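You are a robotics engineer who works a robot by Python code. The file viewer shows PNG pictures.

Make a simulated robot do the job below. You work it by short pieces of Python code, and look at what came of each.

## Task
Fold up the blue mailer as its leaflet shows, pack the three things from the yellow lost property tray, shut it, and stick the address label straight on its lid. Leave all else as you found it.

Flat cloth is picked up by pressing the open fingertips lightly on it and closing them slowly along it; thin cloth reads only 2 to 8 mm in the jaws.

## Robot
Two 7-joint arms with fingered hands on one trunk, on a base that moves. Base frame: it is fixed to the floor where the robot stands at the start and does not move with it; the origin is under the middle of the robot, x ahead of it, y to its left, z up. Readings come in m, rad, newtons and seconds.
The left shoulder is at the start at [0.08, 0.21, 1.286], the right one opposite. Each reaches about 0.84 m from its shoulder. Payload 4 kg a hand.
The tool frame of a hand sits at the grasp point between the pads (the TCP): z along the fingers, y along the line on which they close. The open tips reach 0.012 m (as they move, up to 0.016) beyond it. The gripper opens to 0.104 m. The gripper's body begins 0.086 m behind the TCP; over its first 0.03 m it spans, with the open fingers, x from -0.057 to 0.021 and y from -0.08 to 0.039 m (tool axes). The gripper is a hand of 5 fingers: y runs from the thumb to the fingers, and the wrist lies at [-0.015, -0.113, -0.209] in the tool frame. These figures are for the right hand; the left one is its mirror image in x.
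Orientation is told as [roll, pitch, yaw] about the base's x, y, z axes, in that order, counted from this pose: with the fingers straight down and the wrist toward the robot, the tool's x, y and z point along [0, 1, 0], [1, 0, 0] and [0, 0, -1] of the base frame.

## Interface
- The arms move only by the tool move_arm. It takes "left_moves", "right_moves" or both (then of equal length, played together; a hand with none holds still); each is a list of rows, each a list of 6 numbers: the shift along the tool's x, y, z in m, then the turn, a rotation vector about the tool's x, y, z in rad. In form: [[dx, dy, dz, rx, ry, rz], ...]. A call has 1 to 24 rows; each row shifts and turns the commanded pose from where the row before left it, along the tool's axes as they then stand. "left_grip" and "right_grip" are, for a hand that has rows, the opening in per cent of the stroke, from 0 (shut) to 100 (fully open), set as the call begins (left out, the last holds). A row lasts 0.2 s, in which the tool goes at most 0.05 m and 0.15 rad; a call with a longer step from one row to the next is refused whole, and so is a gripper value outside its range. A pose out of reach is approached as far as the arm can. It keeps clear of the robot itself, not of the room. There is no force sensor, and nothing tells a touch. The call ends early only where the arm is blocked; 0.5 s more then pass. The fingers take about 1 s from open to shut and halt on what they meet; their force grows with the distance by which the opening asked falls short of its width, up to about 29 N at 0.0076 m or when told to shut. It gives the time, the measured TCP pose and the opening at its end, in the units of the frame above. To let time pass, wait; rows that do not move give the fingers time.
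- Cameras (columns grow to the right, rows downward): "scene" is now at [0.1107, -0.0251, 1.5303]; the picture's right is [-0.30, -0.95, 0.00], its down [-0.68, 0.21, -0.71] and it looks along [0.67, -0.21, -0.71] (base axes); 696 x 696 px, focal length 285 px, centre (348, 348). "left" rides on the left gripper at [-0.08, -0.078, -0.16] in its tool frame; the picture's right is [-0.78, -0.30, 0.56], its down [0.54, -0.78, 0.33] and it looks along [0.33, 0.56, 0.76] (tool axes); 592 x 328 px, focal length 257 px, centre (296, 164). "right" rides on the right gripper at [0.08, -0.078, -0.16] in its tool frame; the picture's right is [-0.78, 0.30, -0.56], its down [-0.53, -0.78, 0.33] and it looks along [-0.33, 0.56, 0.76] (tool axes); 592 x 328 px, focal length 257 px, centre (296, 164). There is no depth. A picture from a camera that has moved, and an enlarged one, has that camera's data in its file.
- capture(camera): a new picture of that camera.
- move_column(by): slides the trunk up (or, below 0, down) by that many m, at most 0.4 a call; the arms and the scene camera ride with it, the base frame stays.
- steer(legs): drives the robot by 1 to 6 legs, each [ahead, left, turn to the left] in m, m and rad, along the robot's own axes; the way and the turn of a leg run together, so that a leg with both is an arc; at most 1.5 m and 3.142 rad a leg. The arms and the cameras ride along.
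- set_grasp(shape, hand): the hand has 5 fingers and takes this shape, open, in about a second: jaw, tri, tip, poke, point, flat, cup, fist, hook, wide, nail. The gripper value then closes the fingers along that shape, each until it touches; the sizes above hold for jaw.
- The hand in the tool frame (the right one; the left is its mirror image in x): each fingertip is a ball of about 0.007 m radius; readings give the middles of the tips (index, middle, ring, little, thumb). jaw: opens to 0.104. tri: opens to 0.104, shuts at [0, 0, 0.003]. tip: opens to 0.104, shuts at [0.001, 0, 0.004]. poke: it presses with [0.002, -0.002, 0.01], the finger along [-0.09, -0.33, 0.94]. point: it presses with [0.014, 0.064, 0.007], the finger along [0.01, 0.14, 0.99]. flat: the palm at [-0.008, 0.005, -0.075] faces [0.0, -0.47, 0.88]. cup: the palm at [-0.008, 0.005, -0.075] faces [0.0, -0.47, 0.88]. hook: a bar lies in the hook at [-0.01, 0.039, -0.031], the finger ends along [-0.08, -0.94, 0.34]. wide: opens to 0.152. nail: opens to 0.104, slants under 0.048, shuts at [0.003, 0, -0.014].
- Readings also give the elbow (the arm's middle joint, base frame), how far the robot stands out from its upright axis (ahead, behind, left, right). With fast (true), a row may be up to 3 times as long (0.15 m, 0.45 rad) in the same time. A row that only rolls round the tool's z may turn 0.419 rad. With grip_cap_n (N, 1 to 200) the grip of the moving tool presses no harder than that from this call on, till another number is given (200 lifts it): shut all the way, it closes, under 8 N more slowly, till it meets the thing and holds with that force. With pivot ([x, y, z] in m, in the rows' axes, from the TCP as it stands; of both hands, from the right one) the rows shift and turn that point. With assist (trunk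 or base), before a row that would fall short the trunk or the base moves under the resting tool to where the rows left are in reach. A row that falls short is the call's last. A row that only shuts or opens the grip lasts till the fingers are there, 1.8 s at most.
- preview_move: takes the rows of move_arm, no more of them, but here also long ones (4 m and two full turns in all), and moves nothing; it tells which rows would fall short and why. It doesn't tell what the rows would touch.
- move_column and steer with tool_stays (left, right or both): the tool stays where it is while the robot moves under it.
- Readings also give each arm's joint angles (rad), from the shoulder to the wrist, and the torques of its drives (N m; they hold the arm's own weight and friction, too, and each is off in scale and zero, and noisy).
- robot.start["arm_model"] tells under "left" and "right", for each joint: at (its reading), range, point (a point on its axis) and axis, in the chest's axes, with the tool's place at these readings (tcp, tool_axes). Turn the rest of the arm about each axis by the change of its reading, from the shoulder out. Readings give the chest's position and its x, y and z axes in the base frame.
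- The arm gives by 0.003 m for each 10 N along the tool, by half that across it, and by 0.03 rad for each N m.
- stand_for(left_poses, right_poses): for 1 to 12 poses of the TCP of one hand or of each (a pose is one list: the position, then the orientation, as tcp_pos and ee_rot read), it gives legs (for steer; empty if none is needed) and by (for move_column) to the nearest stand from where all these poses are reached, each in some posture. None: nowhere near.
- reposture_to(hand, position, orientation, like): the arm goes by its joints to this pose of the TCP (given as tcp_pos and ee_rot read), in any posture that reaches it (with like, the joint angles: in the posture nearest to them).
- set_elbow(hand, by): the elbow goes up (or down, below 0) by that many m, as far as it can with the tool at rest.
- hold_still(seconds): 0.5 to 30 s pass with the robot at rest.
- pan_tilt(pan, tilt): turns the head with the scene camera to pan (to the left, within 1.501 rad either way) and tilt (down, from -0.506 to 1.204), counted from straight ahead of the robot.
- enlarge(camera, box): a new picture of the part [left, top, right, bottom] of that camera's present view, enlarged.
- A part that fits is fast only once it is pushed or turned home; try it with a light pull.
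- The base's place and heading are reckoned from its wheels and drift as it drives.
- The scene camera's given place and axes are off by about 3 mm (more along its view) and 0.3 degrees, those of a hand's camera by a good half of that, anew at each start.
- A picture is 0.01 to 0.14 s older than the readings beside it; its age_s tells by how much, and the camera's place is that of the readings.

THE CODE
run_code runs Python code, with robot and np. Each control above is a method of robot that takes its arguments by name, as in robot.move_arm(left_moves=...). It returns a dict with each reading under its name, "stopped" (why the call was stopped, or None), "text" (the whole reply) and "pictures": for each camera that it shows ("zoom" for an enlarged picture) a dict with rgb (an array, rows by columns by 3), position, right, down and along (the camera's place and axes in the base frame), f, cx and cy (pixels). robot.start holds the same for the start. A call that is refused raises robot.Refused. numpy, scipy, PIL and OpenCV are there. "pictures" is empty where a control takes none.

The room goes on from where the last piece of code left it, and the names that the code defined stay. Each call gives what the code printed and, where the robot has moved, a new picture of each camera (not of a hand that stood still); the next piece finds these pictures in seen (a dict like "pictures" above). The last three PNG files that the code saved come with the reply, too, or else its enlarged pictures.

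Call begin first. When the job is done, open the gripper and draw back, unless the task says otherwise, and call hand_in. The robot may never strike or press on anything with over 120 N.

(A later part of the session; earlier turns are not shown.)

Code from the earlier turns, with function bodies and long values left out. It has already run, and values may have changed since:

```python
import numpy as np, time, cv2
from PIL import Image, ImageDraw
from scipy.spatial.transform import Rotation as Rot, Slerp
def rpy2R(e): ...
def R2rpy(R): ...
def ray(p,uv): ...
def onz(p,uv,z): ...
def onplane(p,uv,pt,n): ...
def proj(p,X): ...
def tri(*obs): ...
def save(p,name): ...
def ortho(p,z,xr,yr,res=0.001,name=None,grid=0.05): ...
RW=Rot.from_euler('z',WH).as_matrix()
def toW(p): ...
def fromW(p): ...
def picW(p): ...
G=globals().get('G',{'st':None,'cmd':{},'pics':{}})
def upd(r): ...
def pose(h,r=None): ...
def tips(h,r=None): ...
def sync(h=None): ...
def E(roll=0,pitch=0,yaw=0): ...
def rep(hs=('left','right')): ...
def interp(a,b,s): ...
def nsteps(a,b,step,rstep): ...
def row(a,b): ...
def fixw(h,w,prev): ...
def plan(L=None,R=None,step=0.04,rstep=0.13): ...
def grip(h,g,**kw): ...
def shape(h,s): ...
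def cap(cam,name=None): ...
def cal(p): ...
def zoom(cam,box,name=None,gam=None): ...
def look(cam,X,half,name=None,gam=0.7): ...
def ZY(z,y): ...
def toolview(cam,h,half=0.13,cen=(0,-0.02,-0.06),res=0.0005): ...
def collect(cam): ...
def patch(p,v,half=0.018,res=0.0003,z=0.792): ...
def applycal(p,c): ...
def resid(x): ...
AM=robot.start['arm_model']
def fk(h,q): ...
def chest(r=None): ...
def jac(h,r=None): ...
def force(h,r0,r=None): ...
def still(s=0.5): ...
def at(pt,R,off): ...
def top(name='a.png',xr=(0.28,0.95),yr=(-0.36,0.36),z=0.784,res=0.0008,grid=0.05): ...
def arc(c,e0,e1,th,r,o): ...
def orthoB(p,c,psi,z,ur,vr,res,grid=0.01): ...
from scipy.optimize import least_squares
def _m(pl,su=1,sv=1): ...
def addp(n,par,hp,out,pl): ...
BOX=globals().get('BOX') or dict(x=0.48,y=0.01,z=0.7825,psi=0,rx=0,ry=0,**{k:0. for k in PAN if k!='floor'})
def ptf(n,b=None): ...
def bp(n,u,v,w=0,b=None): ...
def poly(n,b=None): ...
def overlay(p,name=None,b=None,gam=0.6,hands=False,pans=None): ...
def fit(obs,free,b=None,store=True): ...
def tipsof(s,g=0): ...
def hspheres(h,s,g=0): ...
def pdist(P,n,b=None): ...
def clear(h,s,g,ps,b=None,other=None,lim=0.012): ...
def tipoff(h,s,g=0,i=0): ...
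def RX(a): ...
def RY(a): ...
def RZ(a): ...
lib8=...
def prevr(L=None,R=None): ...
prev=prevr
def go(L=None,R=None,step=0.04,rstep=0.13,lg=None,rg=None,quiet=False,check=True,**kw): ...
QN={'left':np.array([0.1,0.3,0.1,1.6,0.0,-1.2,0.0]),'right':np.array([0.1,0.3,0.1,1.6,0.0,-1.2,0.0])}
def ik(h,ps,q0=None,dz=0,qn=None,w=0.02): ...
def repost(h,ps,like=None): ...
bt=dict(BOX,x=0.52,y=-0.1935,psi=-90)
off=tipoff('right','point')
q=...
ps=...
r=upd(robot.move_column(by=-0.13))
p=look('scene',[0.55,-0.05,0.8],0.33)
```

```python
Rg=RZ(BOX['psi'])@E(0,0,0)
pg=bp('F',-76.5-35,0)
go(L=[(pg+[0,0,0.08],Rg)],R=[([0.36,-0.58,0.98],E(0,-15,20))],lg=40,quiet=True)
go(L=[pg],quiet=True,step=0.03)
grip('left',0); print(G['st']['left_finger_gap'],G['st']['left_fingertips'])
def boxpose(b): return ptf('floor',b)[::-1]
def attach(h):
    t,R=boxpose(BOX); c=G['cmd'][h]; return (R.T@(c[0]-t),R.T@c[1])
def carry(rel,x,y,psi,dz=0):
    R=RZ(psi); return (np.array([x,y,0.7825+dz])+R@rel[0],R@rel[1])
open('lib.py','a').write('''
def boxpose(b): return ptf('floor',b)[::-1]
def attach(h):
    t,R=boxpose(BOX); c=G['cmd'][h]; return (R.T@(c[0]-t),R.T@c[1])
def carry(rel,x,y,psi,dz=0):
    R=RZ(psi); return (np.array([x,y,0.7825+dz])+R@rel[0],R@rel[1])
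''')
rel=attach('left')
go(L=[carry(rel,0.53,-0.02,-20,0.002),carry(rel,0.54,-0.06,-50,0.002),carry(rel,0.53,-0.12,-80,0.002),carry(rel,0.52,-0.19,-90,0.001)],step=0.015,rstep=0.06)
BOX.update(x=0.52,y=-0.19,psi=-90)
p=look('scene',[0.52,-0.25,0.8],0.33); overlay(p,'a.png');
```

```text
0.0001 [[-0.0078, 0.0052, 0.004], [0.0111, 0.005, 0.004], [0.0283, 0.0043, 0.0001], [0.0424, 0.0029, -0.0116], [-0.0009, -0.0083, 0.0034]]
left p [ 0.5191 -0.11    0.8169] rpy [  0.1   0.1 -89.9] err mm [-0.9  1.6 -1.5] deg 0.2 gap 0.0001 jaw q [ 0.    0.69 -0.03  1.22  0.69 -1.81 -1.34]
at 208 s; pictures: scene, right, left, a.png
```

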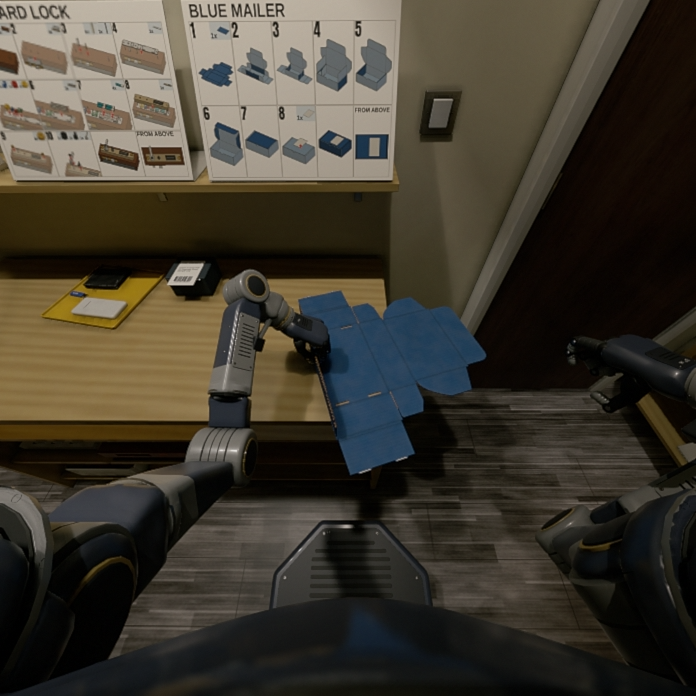

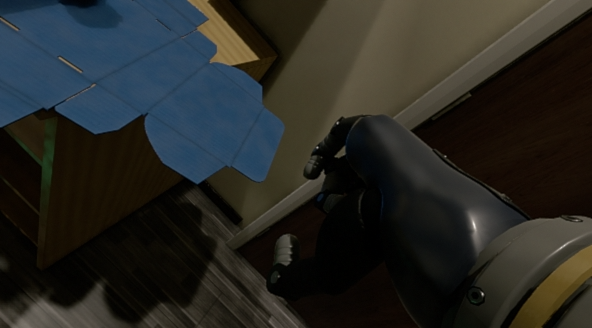

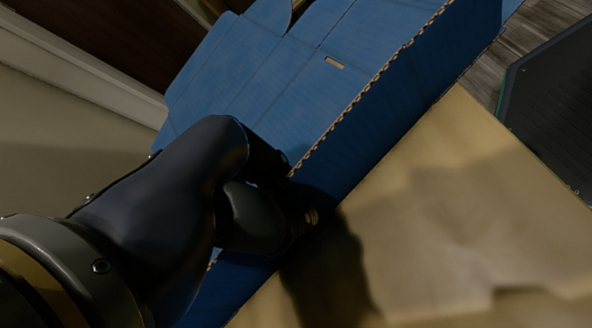

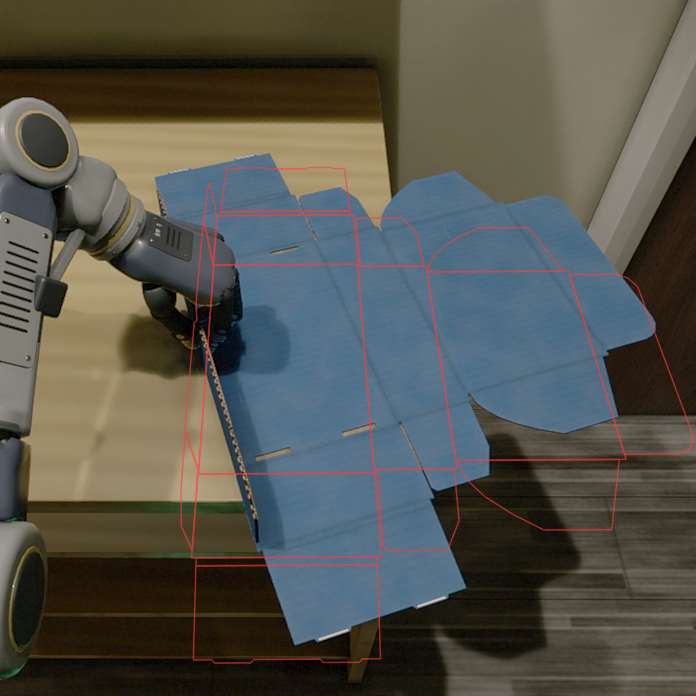

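```python
ob=[(p,'floor',40,-114,(359,430)),(p,'floor',-40,-114,(273,454)),(p,'floor',40,114,(285,250)),(p,'IR',-70,-271,(294,644)),(p,'IR',70,-271,(465,589)),(p,'IL',-70,271,(156,176)),(p,'IL',70,271,(269,154)),(p,'dR',269,-172.5,(618,416)),(p,'dL',269,172.5,(456,172))]
fit(ob,['x','y','psi','z','rx','ry','B'],store=False)
fit(ob,['x','y','psi'])
print(G['st']['left_fingertips'])
```

```text
{'x': 0.538, 'y': -0.1837, 'psi': -73.0, 'z': 0.7854, 'rx': -0.2, 'ry': 0.8, 'B': 1.3} res mm [0.5 0.9 1.1 0.5 0.3 0.8 1.2 0.7 0.4]
{'x': 0.5395, 'y': -0.184, 'psi': -73.0} res mm [0.5 0.9 1.  0.9 1.1 1.4 1.6 1.6 0.7]
[[-0.0044, 0.0076, 0.0042], [0.0103, 0.0032, 0.0039], [0.0261, -0.0007, -0.0022], [0.0429, 0.0017, -0.0116], [-0.0008, -0.0062, 0.0019]]
at 208 s; pictures: none, as the robot has not moved
```

```python
c=G['cmd']['left']
go(L=[(c[0]+[0,-0.004,0],RZ(-17)@c[1])],step=0.01,rstep=0.04)
go(L=[G['cmd']['left'][0]+[0,0,-0.002]],quiet=True)
p=look('scene',[0.52,-0.25,0.8],0.33); overlay(p,'a.png',b=dict(BOX,psi=-90,x=0.518,y=-0.192));
```

```text
left p [ 0.5207 -0.1148  0.8177] rpy [   0.1    0.2 -107.1] err mm [ 0.7  0.8 -0.7] deg 0.3 gap 0.0001 jaw q [ 0.    0.8  -0.09  1.04  0.74 -1.9  -1.58]
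at 211 s; pictures: scene, left, a.png
```

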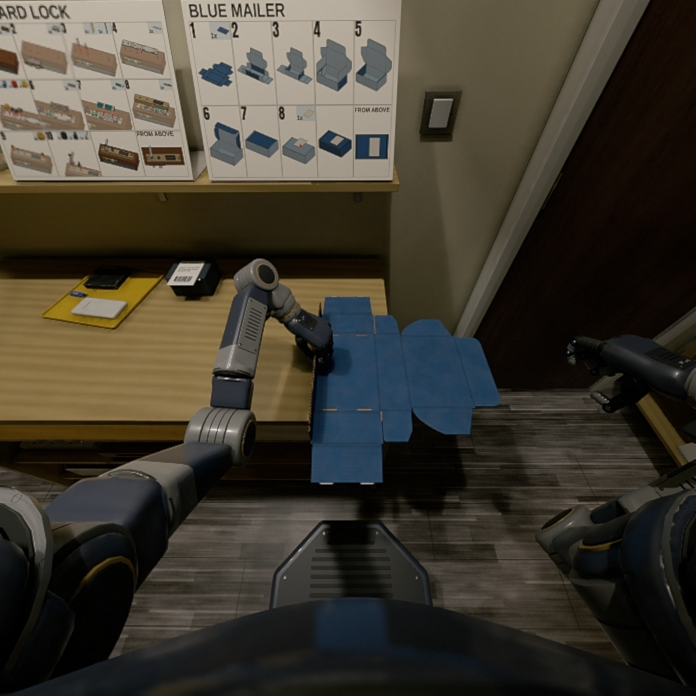

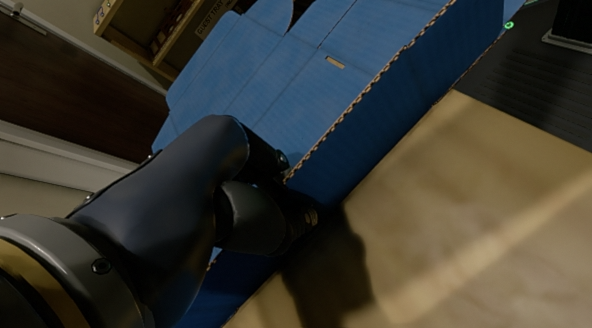

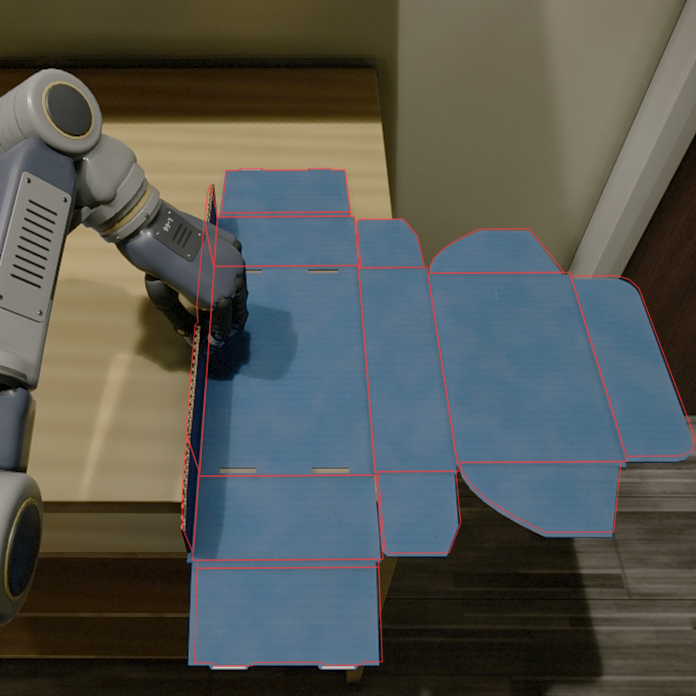

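```python
grip('left',40)
go(L=[G['cmd']['left'][0]+[0,0,0.07]],quiet=True)
shape('right','point')
Rh=E(0,0,-85)
BOX.update(x=0.518,y=-0.191,psi=-90.5)
ph=bp('floor',-8,-55,0); ph[2]=0.80
print(clear('left','jaw',50,(ph,Rh)),clear('left','jaw',50,(ph-[0,0,0.008],Rh),dict(BOX,B=95)))
go(L=[(ph+[0,0,0.09],Rh),ph],lg=50,quiet=True); rL=G['st']
go(L=[[ph[0],ph[1],0.782]],quiet=True); print(force('left',rL),tips('left'))
p=look('scene',[0.52,-0.25,0.8],0.33); overlay(p,'a.png');
off=tipoff('right','point')
def backpose(t,al,yaw=-15):
    R=RX(al)@RZ(yaw)@ZY([0,1,0],[1,0,0]); return at(bp('B',76.5+60,-70,-8.5,dict(BOX,B=t)),R,off)
q=None
for t,al in ((-20,22),(0,22),(20,8),(40,0),(60,-10),(80,-25),(100,-35),(115,-42),(130,-48)):
    ps=backpose(t,al); q,e,el,wr=ik('right',ps,q)
    print(t,clear('right','point',0,ps,dict(BOX,B=max(t,0))),q.round(2),round(e,4),el,wr)
```

```text
{'floor': 'f0tip 6', 'table': 'f0tip 8'} {'floor': 'f0tip -2', 'table': 'f0tip 0'}
[  2.6798  -1.23   -24.9061] [[ 0.4614 -0.2153  0.7918]
 [ 0.4787 -0.2154  0.7919]
 [ 0.4942 -0.214   0.7956]
 [ 0.5091 -0.215   0.8073]
 [ 0.4612 -0.1487  0.7907]]
-20 {'table': 'f0tip 6'} [ 0.27 -0.17  0.04  0.96  2.2  -1.33 -0.63] 0.0 [ 0.01   -0.387   0.8643] [ 0.2257 -0.4578  0.6671]
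0 {'B': 'f0tip 0', 'lid': 'f0tip 5', 'eBR': 'th 7', 'dR': 'th 4'} [ 0.29 -0.21  0.05  1.07  2.16 -1.3  -0.55] 0.0 [-0.0006 -0.3819  0.8674] [ 0.2256 -0.4643  0.6871]
20 {'B': 'f0tip 1', 'lid': 'f0tip 6', 'eBR': 'th 9', 'dR': 'th 6'} [ 0.31 -0.29  0.09  1.34  1.94 -1.19 -0.5 ] 0.0 [-0.0223 -0.372   0.8751] [ 0.2256 -0.4805  0.744 ]
40 {'B': 'f0tip 0', 'lid': 'f0tip 7', 'eBR': 'th 11', 'dR': 'th 10'} [ 0.3  -0.35  0.09  1.52  1.81 -1.1  -0.44] 0.0 [-0.0374 -0.3687  0.8814] [ 0.2257 -0.4782  0.7855]
60 {'B': 'f0tip 1', 'lid': 'f0tip 7'} [ 0.26 -0.4   0.07  1.71  1.64 -0.99 -0.38] 0.0 [-0.0527 -0.3699  0.8881] [ 0.2258 -0.4668  0.8294]
80 {'B': 'f0tip 0', 'lid': 'f0tip 7'} [ 0.16 -0.45  0.04  1.91  1.33 -0.82 -0.26] 0.0 [-0.0681 -0.3812  0.8947] [ 0.226  -0.4429  0.8814]
100 {'B': 'f0tip 0', 'lid': 'f0tip 7'} [ 0.05 -0.46 -0.01  2.01  1.01 -0.69 -0.07] 0.0 [-0.0739 -0.3992  0.8969] [ 0.2262 -0.4125  0.911 ]
115 {'B': 'f0tip 0', 'lid': 'f0tip 7'} [-0.03 -0.46 -0.06  2.06  0.7  -0.63  0.14] 0.0 [-0.0718 -0.4127  0.8957] [ 0.2263 -0.3875  0.9259]
130 {'B': 'f0tip 1', 'lid': 'f0tip 7'} [-0.09 -0.44 -0.13  2.07  0.39 -0.61  0.35] 0.0 [-0.0658 -0.4218  0.8927] [ 0.2264 -0.3634  0.9333]
at 217 s; pictures: scene, right, left, a.png
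```

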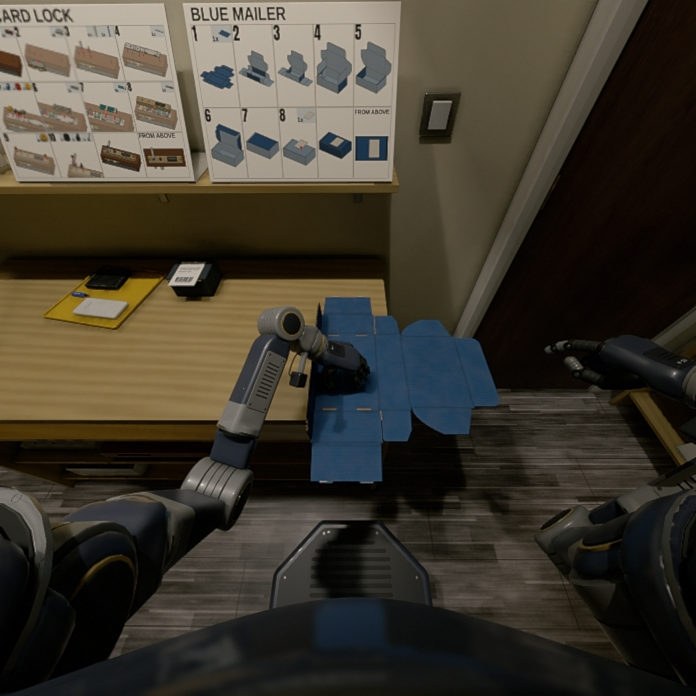

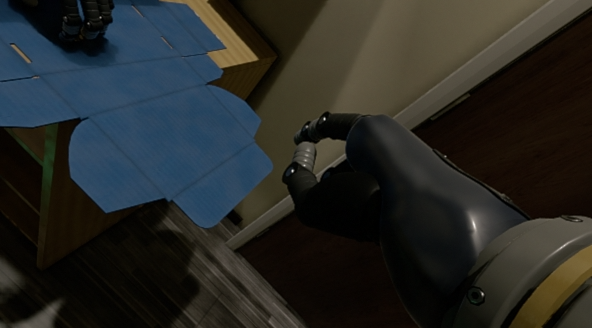

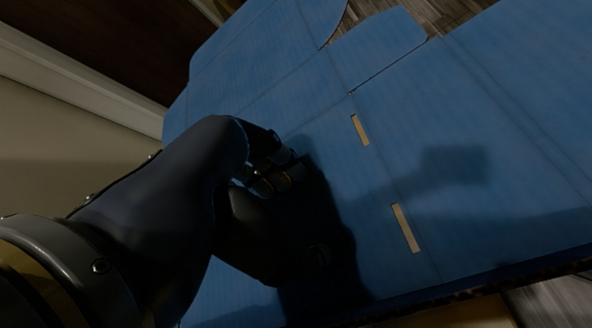

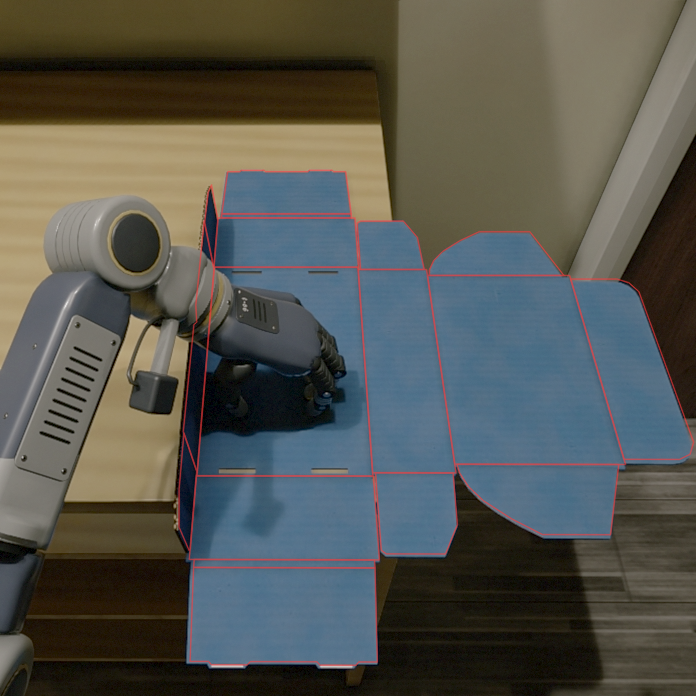

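```python
p0=backpose(0,24,-10); 
a=(p0[0]+[-0.10,-0.30,0.10],p0[1]); b=(p0[0]+[-0.10,-0.30,-0.05],p0[1]); c=(p0[0]+[0,-0.03,-0.04],p0[1]); d=(p0[0]+[0,-0.003,-0.012],p0[1])
print(ik('right',a)); print([clear('right','point',0,x_) for x_ in (a,b,c,d)])
repost('right',a)
go(R=[b,c,d]); r0=G['st']
for t,al in ((5,22),(20,10),(40,0),(60,-10)):
    go(R=[backpose(t,al,-10)],step=0.012,rstep=0.07,quiet=True); print(t,tips('right')[0]-bp('B',136.5,-70,-8.5,dict(BOX,B=t)))
p=look('scene',[0.52,-0.25,0.85],0.33); overlay(p,'a.png',b=dict(BOX,B=57));
```

```text
(array([ 1.8175,  0.4863, -0.9034,  0.774 ,  2.1254, -1.9571, -0.0615]), 0.008365528352908665, array([ 0.031 , -0.528 ,  0.8856]), array([ 0.1486, -0.781 ,  0.7735]))
[{}, {}, {}, {}]
Traceback (most recent call last):
  File "code43", line 5, in <module>
    repost('right',a)
    ~~~~~~^^^^^^^^^^^
Refused: it found no way there; nothing moved
at 217 s; pictures: scene
```

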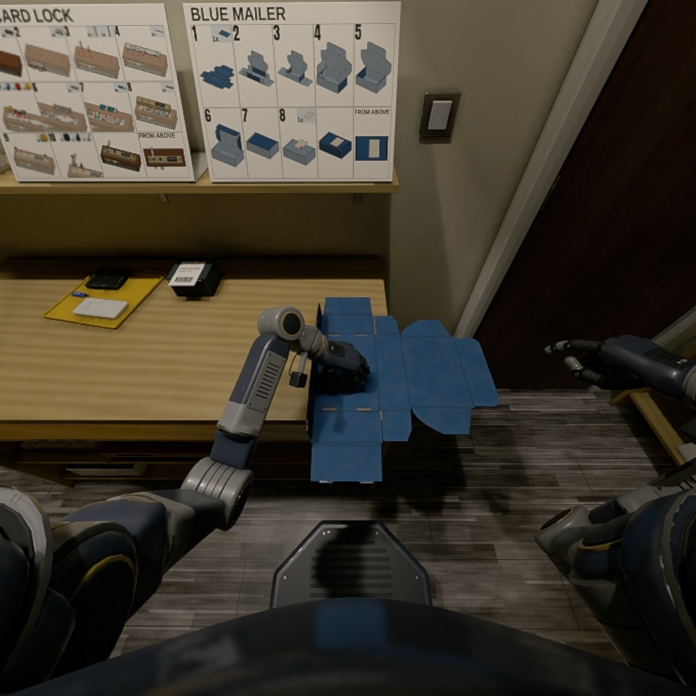

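```python
R1=RX(10)@RZ(-35)@ZY([0,1,0],[1,0,0])
a=at([0.32,-0.53,0.87],R1,off); b=at([0.32,-0.53,0.73],R1,off); b2=at([0.40,-0.42,0.72],RX(20)@RZ(-15)@ZY([0,1,0],[1,0,0]),off)
ws=[G['cmd']['right'],a,b,b2,c,d]
def pathclear(h,s,g,ws,b=None,other=None,n=4,lim=0.012):
    for i in range(len(ws)-1):
        for t in np.linspace(0,1,n+1)[1:]:
            o=clear(h,s,g,interp(ws[i],ws[i+1],t),b,other,lim)
            if o: print('  seg',i,round(t,2),o)
open('lib.py','a').write('''
def pathclear(h,s,g,ws,b=None,other=None,n=4,lim=0.012):
    for i in range(len(ws)-1):
        for t in np.linspace(0,1,n+1)[1:]:
            o=clear(h,s,g,interp(ws[i],ws[i+1],t),b,other,lim)
            if o: print('  seg',i,round(t,2),o)
''')
pathclear('right','point',0,ws)
print(prev(R=ws[1:]+[backpose(t,al,-10) for t,al in ((5,22),(20,10),(40,0),(60,-10),(90,-30),(130,-48))]))
```

```text
right hand would fall short: row 11, 12 (row 11: the arm would meet the robot's body; short by 0.004 m and 0.052 rad; another posture of the arm reaches the last pose; with assist the robot looks for a place from which the rows are in reach)
at 217 s; pictures: scene
```

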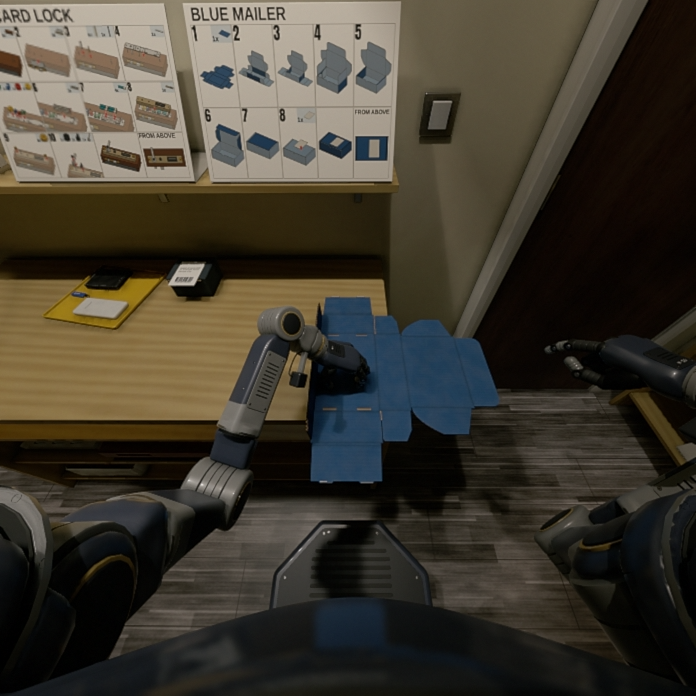

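```python
go(R=ws[1:]); r0=G['st']
for t,al in ((5,22),(20,10),(40,0),(60,-10)):
    go(R=[backpose(t,al,-10)],step=0.012,rstep=0.07,quiet=True); print(t,tips('right')[0]-bp('B',136.5,-70,-8.5,dict(BOX,B=t)))
p=look('scene',[0.52,-0.25,0.85],0.33); overlay(p,'a.png',b=dict(BOX,B=57));
```

```text
right p [ 0.3875 -0.3164  0.7529] rpy [113.8   4.4  -9.1] err mm [-0.9  0.6  0.6] deg 0.3 gap 0.0959 point q [ 0.87 -0.11 -0.34  0.88  1.98 -1.52 -0.53]
5 [ 0.0024 -0.003  -0.0031]
20 [ 0.0036 -0.0039 -0.0049]
40 [ 0.0028 -0.0046 -0.0026]
60 [ 0.0015 -0.0049 -0.0005]
at 228 s; pictures: scene, right, a.png
```

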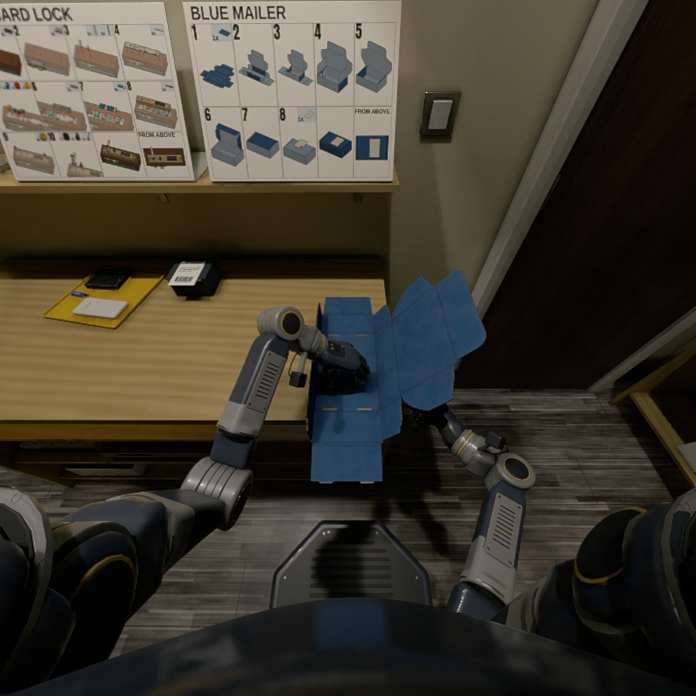

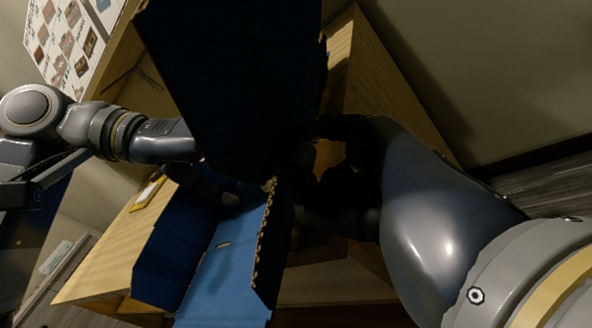

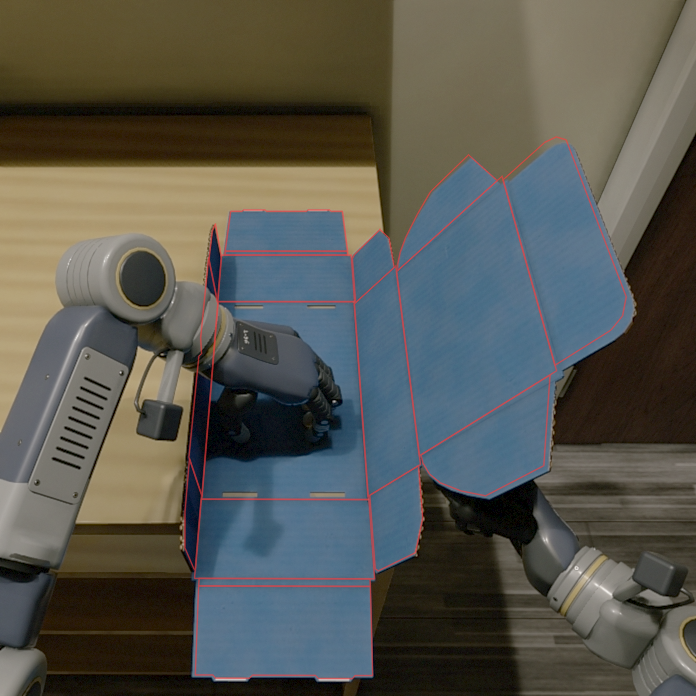

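```python
def backpose(t,al,yaw=-10,roll=0,v=-70):
    R=RX(al)@RZ(yaw)@ZY([0,1,0],[1,0,0])@RZ(roll); return at(bp('B',76.5+60,v,-8.5,dict(BOX,B=t)),R,off)
for yaw,roll in ((0,0),(10,0),(5,-20),(5,20),(15,-15)):
    sq=[(80,-25,yaw/2-5,roll/2),(100,-35,yaw,roll),(115,-42,yaw,roll),(135,-48,yaw,roll)]
    w=[backpose(*s) for s in sq]
    print(yaw,roll,prev(R=w)[:150]); print('   ',[clear('right','point',0,w_,dict(BOX,B=s[0]),lim=0.006) for w_,s in zip(w,sq)])
```

```text
0 0 every row is in reach
    [{'B': 'f0tip 0'}, {'B': 'f0tip 1'}, {'B': 'f0tip 0'}, {'B': 'f0tip 0'}]
10 0 every row is in reach
    [{'B': 'f0tip 0'}, {'B': 'f0tip 1'}, {'B': 'f0tip 0'}, {'B': 'f0tip 0'}]
5 -20 every row is in reach
    [{'B': 'f0tip 0'}, {'B': 'f0tip 1'}, {'B': 'f0tip 0'}, {'B': 'f0tip 0'}]
5 20 every row is in reach
    [{'B': 'f0tip 0'}, {'B': 'f0tip 1'}, {'B': 'f0tip 1'}, {'B': 'f0tip 0'}]
15 -15 every row is in reach
    [{'B': 'f0tip 0'}, {'B': 'f0tip 0'}, {'B': 'f0tip 1'}, {'B': 'f0tip 0'}]
at 228 s; pictures: scene
```

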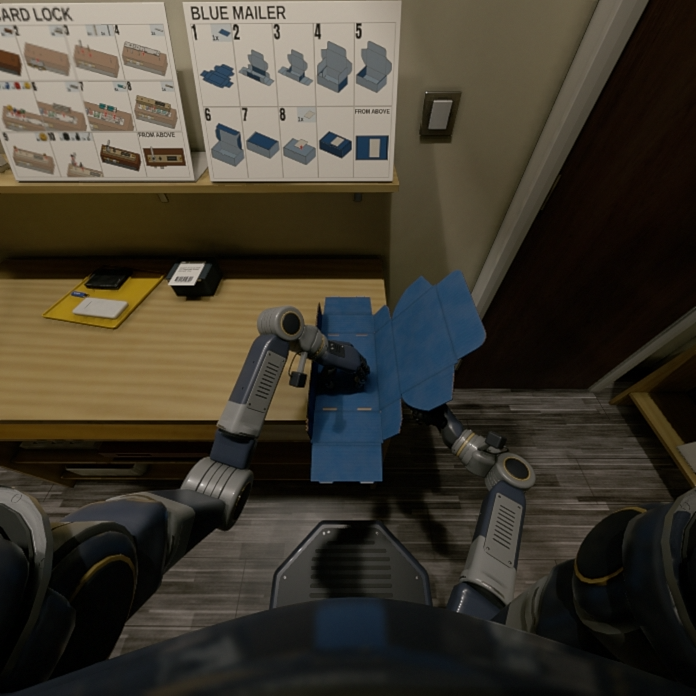

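```python
go(R=[backpose(80,-25,-3),backpose(100,-35,5)],step=0.012,rstep=0.07,quiet=True)
pA=look('scene',[0.52,-0.2,0.85],0.28)
go(R=[backpose(80,-25,0),backpose(60,-15,0),backpose(45,-10,0)],step=0.012,rstep=0.07,quiet=True)
go(L=[[ph[0],ph[1],0.80],[ph[0],ph[1],0.90],[ph[0],ph[1]+0.12,0.92]],quiet=True)
pB=look('scene',[0.52,-0.2,0.85],0.28)
Image.fromarray(np.hstack([overlay(pA,b=dict(BOX,B=96)),overlay(pB,b=dict(BOX,B=55))])).save('a.png')
```

```text
at 235 s; pictures: scene, right, left, a.png
```

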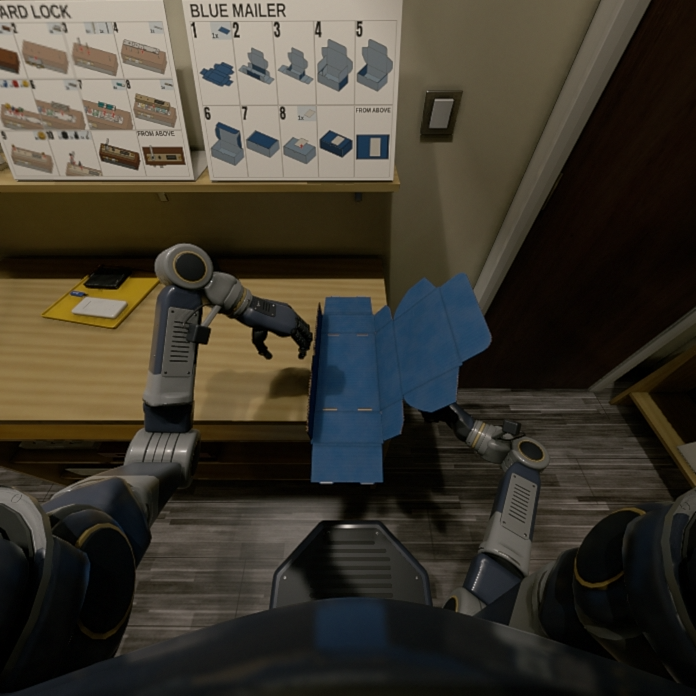

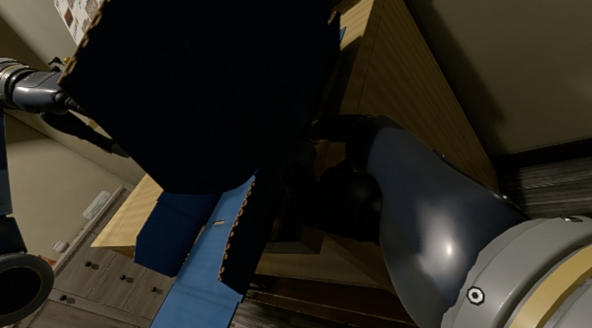

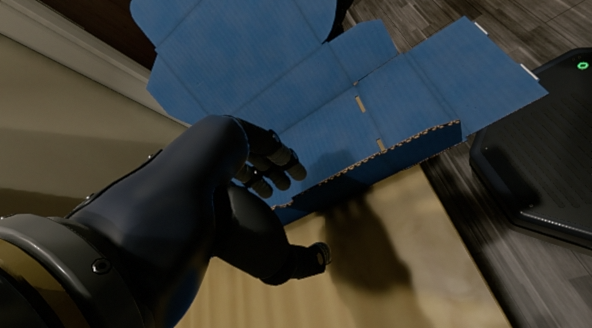

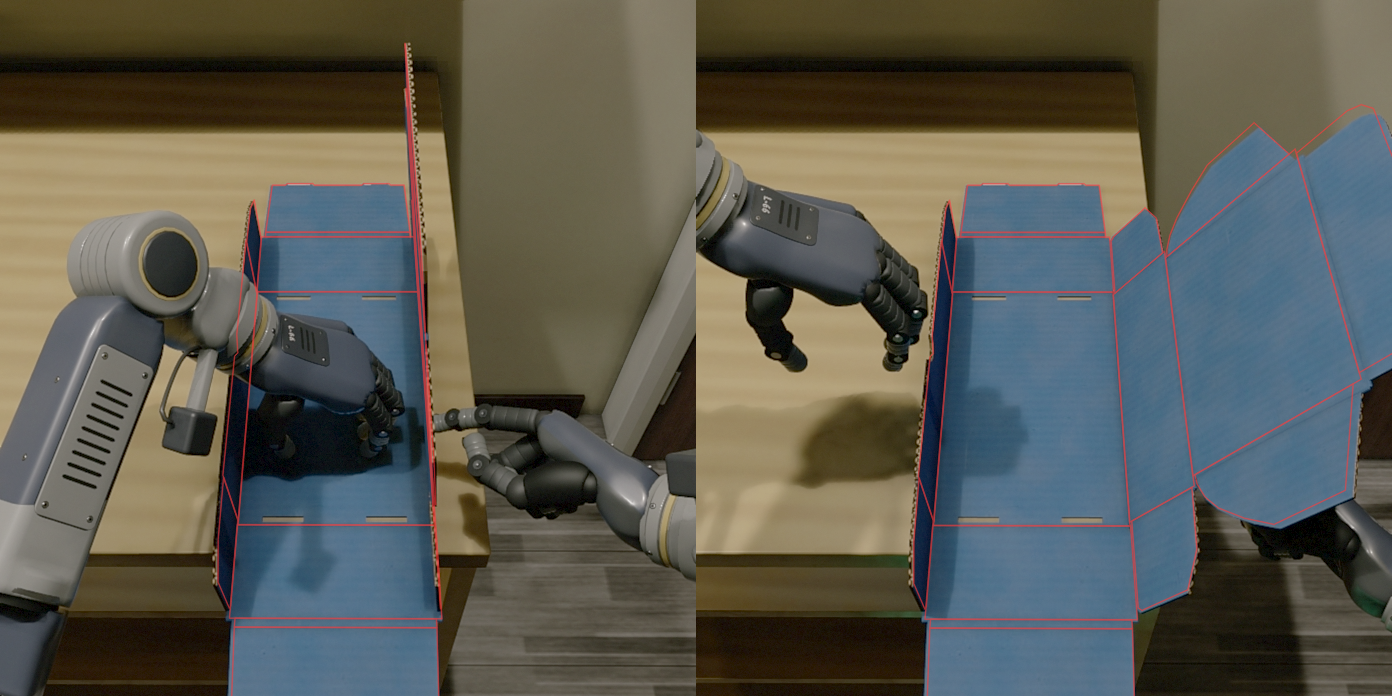

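```python
BOX.update(B=54,F=85)
Rh=E(0,0,-90)
ph=bp('floor',-69,-60,0); ph[2]=0.794
print(clear('left','jaw',20,(ph,Rh),dict(BOX,B=130)))
go(L=[([ph[0],ph[1]+0.004,0.90],Rh),[ph[0],ph[1]+0.002,0.80]],lg=20,quiet=True); rL=G['st']
go(L=[[ph[0],ph[1],0.787]],quiet=True); print(force('left',rL),tips('left'))
go(R=[backpose(60,-15,0),backpose(80,-25,0),backpose(100,-35,5),backpose(115,-42,5),backpose(131,-48,5)],step=0.012,rstep=0.07,quiet=True)
pA=look('scene',[0.52,-0.2,0.85],0.28)
go(R=[backpose(115,-42,5),backpose(100,-35,5),backpose(75,-25,5)],step=0.012,rstep=0.07,quiet=True)
pB=look('scene',[0.52,-0.2,0.85],0.28)
Image.fromarray(np.hstack([overlay(pA,b=dict(BOX,B=128)),overlay(pB,b=dict(BOX,B=90))])).save('a.png')
```

```text
{'floor': 'f0tip -0', 'F': 'th 0', 'lid': 'palm 9', 'table': 'f0tip 2'}
[  1.1372   0.7181 -14.5866] [[ 0.4533 -0.1366  0.7911]
 [ 0.4699 -0.1377  0.7912]
 [ 0.4858 -0.14    0.7942]
 [ 0.5007 -0.1419  0.8065]
 [ 0.4591 -0.1041  0.7906]]
at 242 s; pictures: scene, right, left, a.png
```

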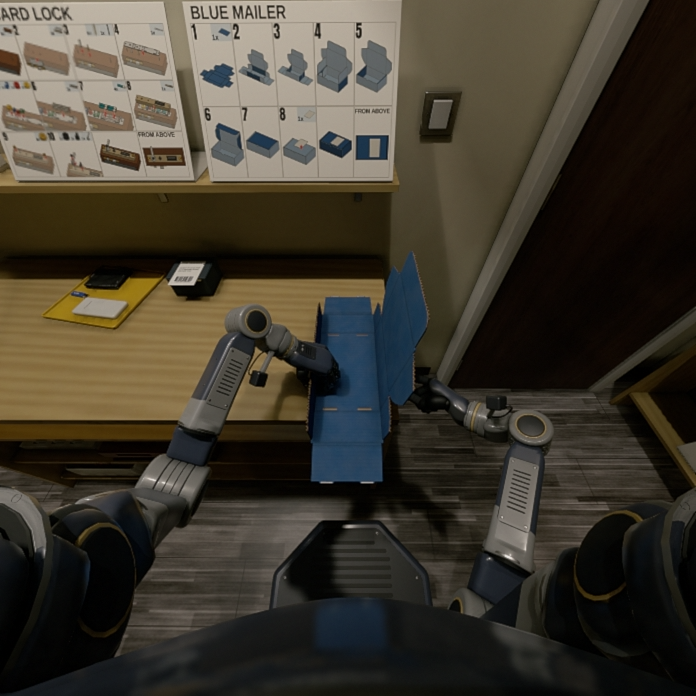

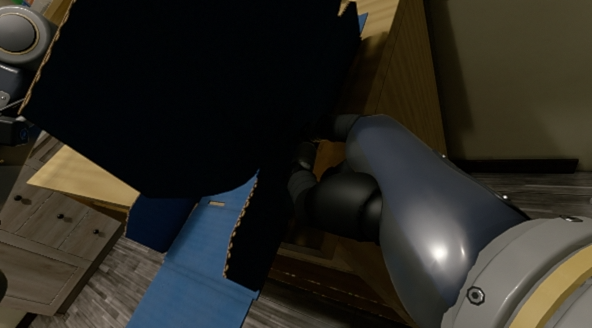

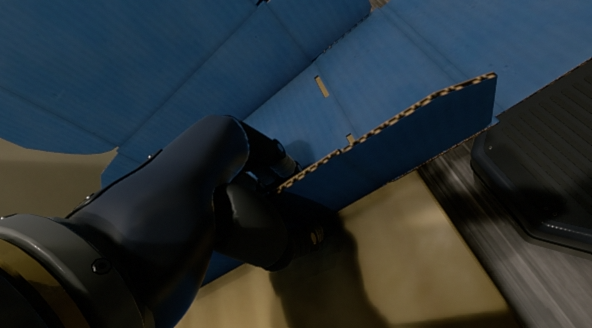

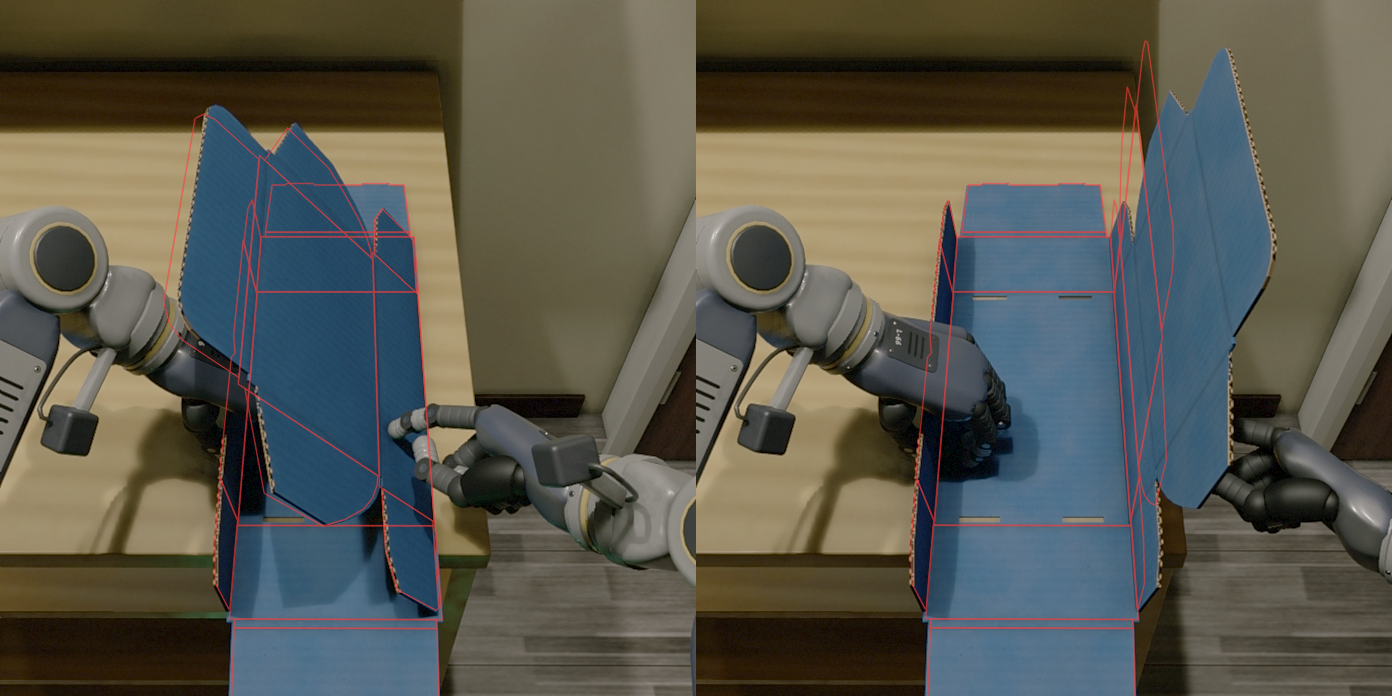

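```python
fit([(pA,'eBR',131,-189,(398,592)),(pA,'eBL',131,189,(384,208)),(pA,'dR',269,-172.5,(272,492)),(pA,'dL',269,172.5,(295,123))],['B','lid'],b=dict(BOX,B=128),store=False)
fit([(pB,'eBR',131,-189,(462,587)),(pB,'eBL',131,189,(428,202)),(pB,'dR',269,-172.5,(534,463)),(pB,'dL',269,172.5,(474,91))],['B','lid'],b=dict(BOX,B=80),store=False)
still(3)
pB=look('scene',[0.52,-0.2,0.85],0.28); overlay(pB,'a.png',b=dict(BOX,B=80,lid=-2));
```

```text
{'B': 127.0, 'lid': -1.8} res mm [1.7 0.9 1.5 1.1]
{'B': 80.0, 'lid': -1.1} res mm [2.1 1.5 0.7 0.8]
at 245 s; pictures: scene, a.png
```

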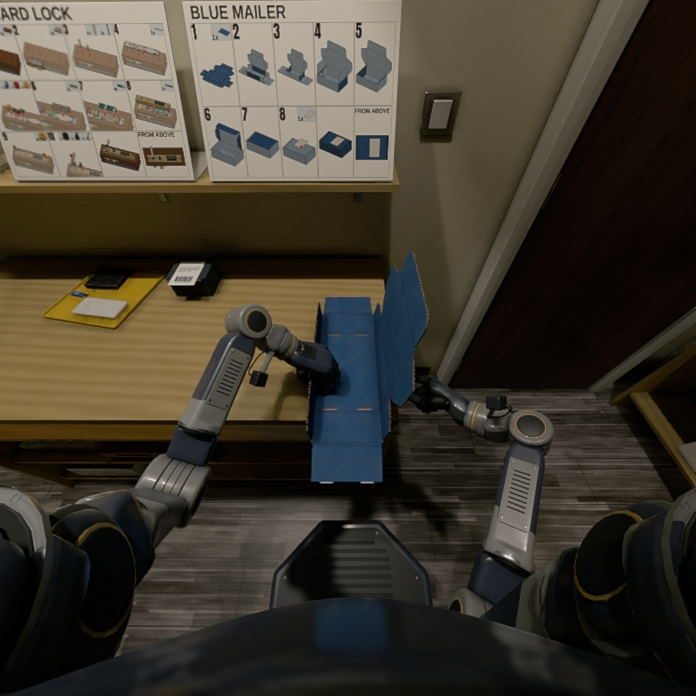

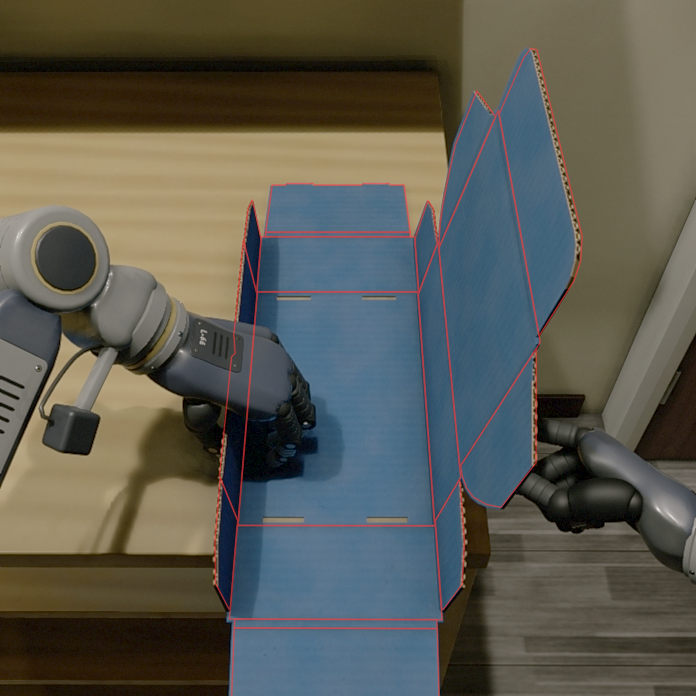

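```python
go(R=[backpose(100,-35,5),backpose(115,-42,5),backpose(131,-48,5),backpose(141,-52,5)],step=0.01,rstep=0.07,quiet=True)
still(1.5)
pA=look('scene',[0.52,-0.2,0.85],0.28)
go(R=[backpose(131,-48,5),backpose(115,-42,5),backpose(100,-35,5),backpose(75,-25,5)],step=0.006,rstep=0.07,quiet=True)
pB=look('scene',[0.52,-0.2,0.85],0.28)
Image.fromarray(np.hstack([overlay(pA,b=dict(BOX,B=137,lid=-10)),overlay(pB,b=dict(BOX,B=90))])).save('a.png')
```

```text
at 252 s; pictures: scene, right, a.png
```

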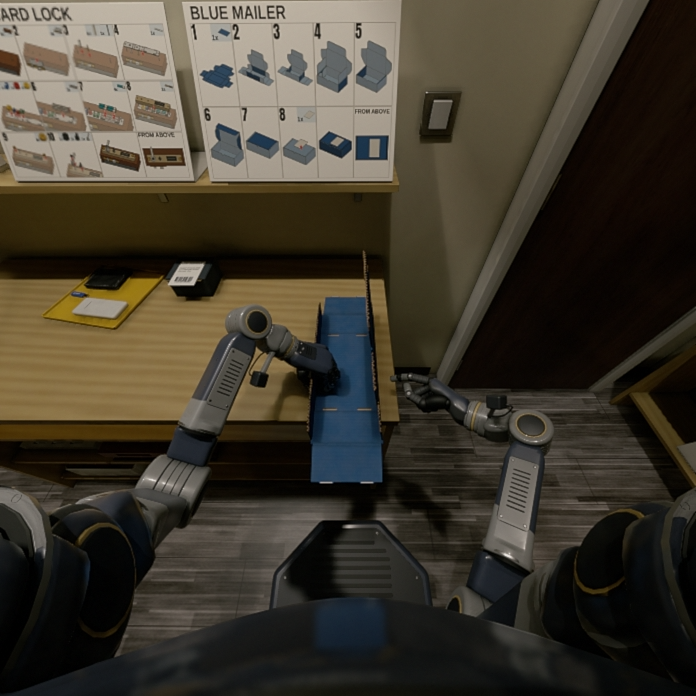

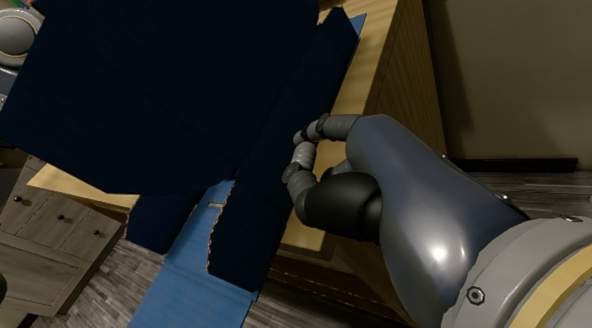

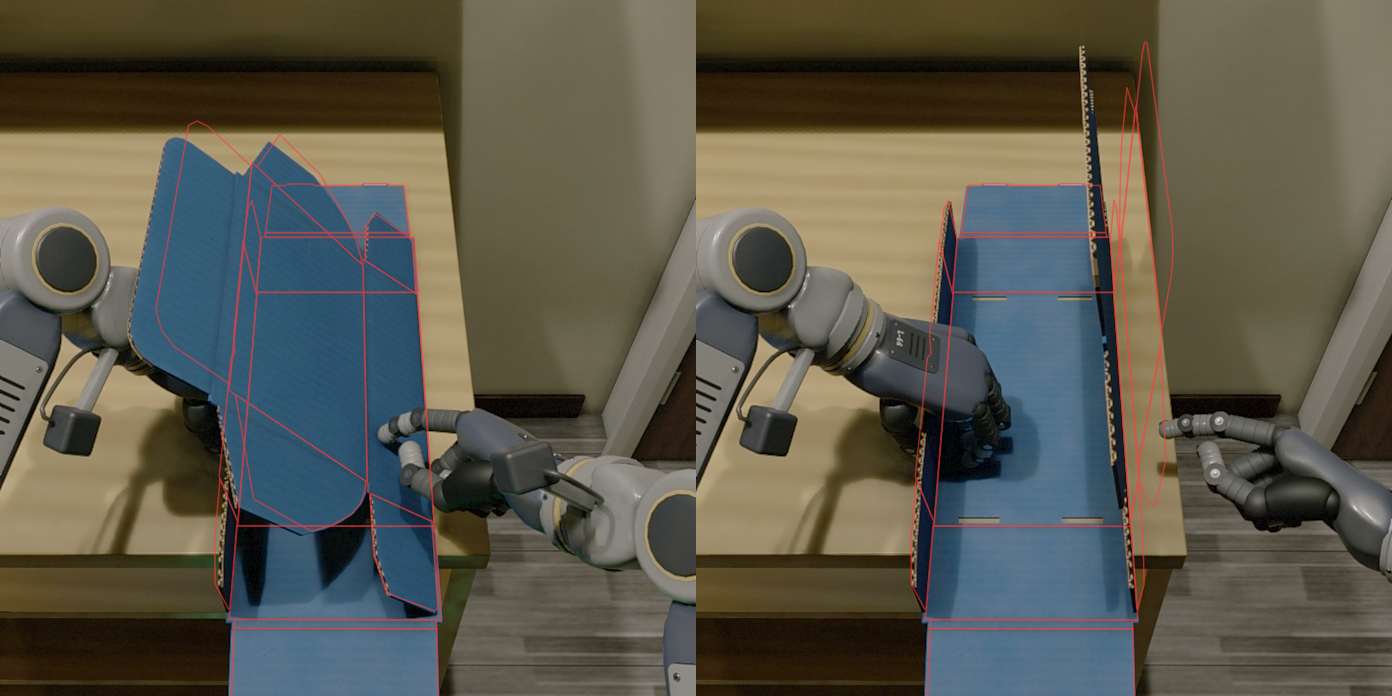

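```python
fit([(pB,'eBR',131,-189,(435,588)),(pB,'dR',269,-172.5,(418,463)),(pB,'tuck',362,93,(385,46))],['B','lid'],b=dict(BOX,B=98),store=True)
still(20)
pB2=look('scene',[0.52,-0.2,0.85],0.28); overlay(pB2,'a.png');
```

```text
{'B': 99.2, 'lid': -0.8} res mm [2.3 0.6 0.3]
at 272 s; pictures: scene, a.png
```

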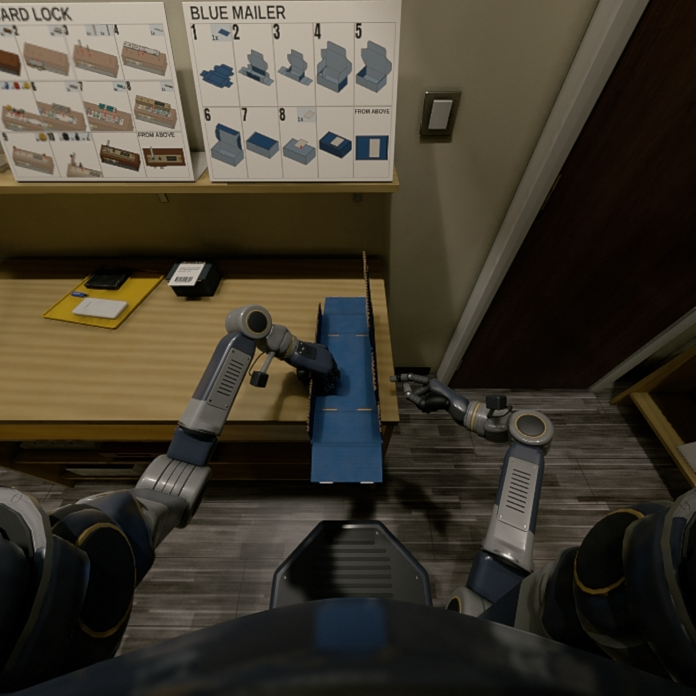

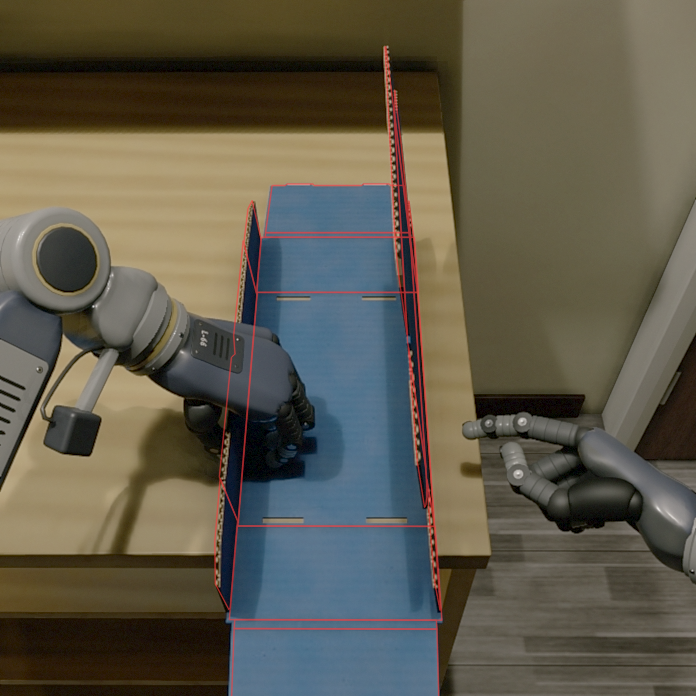

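```python
c=G['cmd']['right']
go(R=[c[0]+[-0.02,-0.10,0.03],([0.36,-0.60,0.95],E(30,-10,10))],quiet=True)
Rg=RZ(BOX['psi'])@E(0,0,0); pg=bp('F',-76.5-35,-12)
go(L=[G['cmd']['left'][0]+[0,0.005,0.03],(pg,Rg)],lg=35,quiet=True,step=0.02)
grip('left',0)
rel=attach('left')
go(L=[carry(rel,0.52,-0.12,-85,0.002),carry(rel,0.50,-0.09,-50,0.002),carry(rel,0.47,-0.09,-20,0.002),carry(rel,0.44,-0.09,0,0.001)],step=0.015,rstep=0.06)
BOX.update(x=0.44,y=-0.09,psi=0)
p=look('scene',[0.48,-0.1,0.85],0.33); overlay(p,'a.png');
```

```text
left p [ 0.3612 -0.1006  0.8171] rpy [ 0.2 -0.2 -0.4] err mm [ 0.7  1.4 -1.3] deg 0.5 gap 0.0 jaw q [ 0.54 -0.25 -0.95  2.22 -0.4  -1.43  0.25]
at 285 s; pictures: scene, right, left, a.png
```

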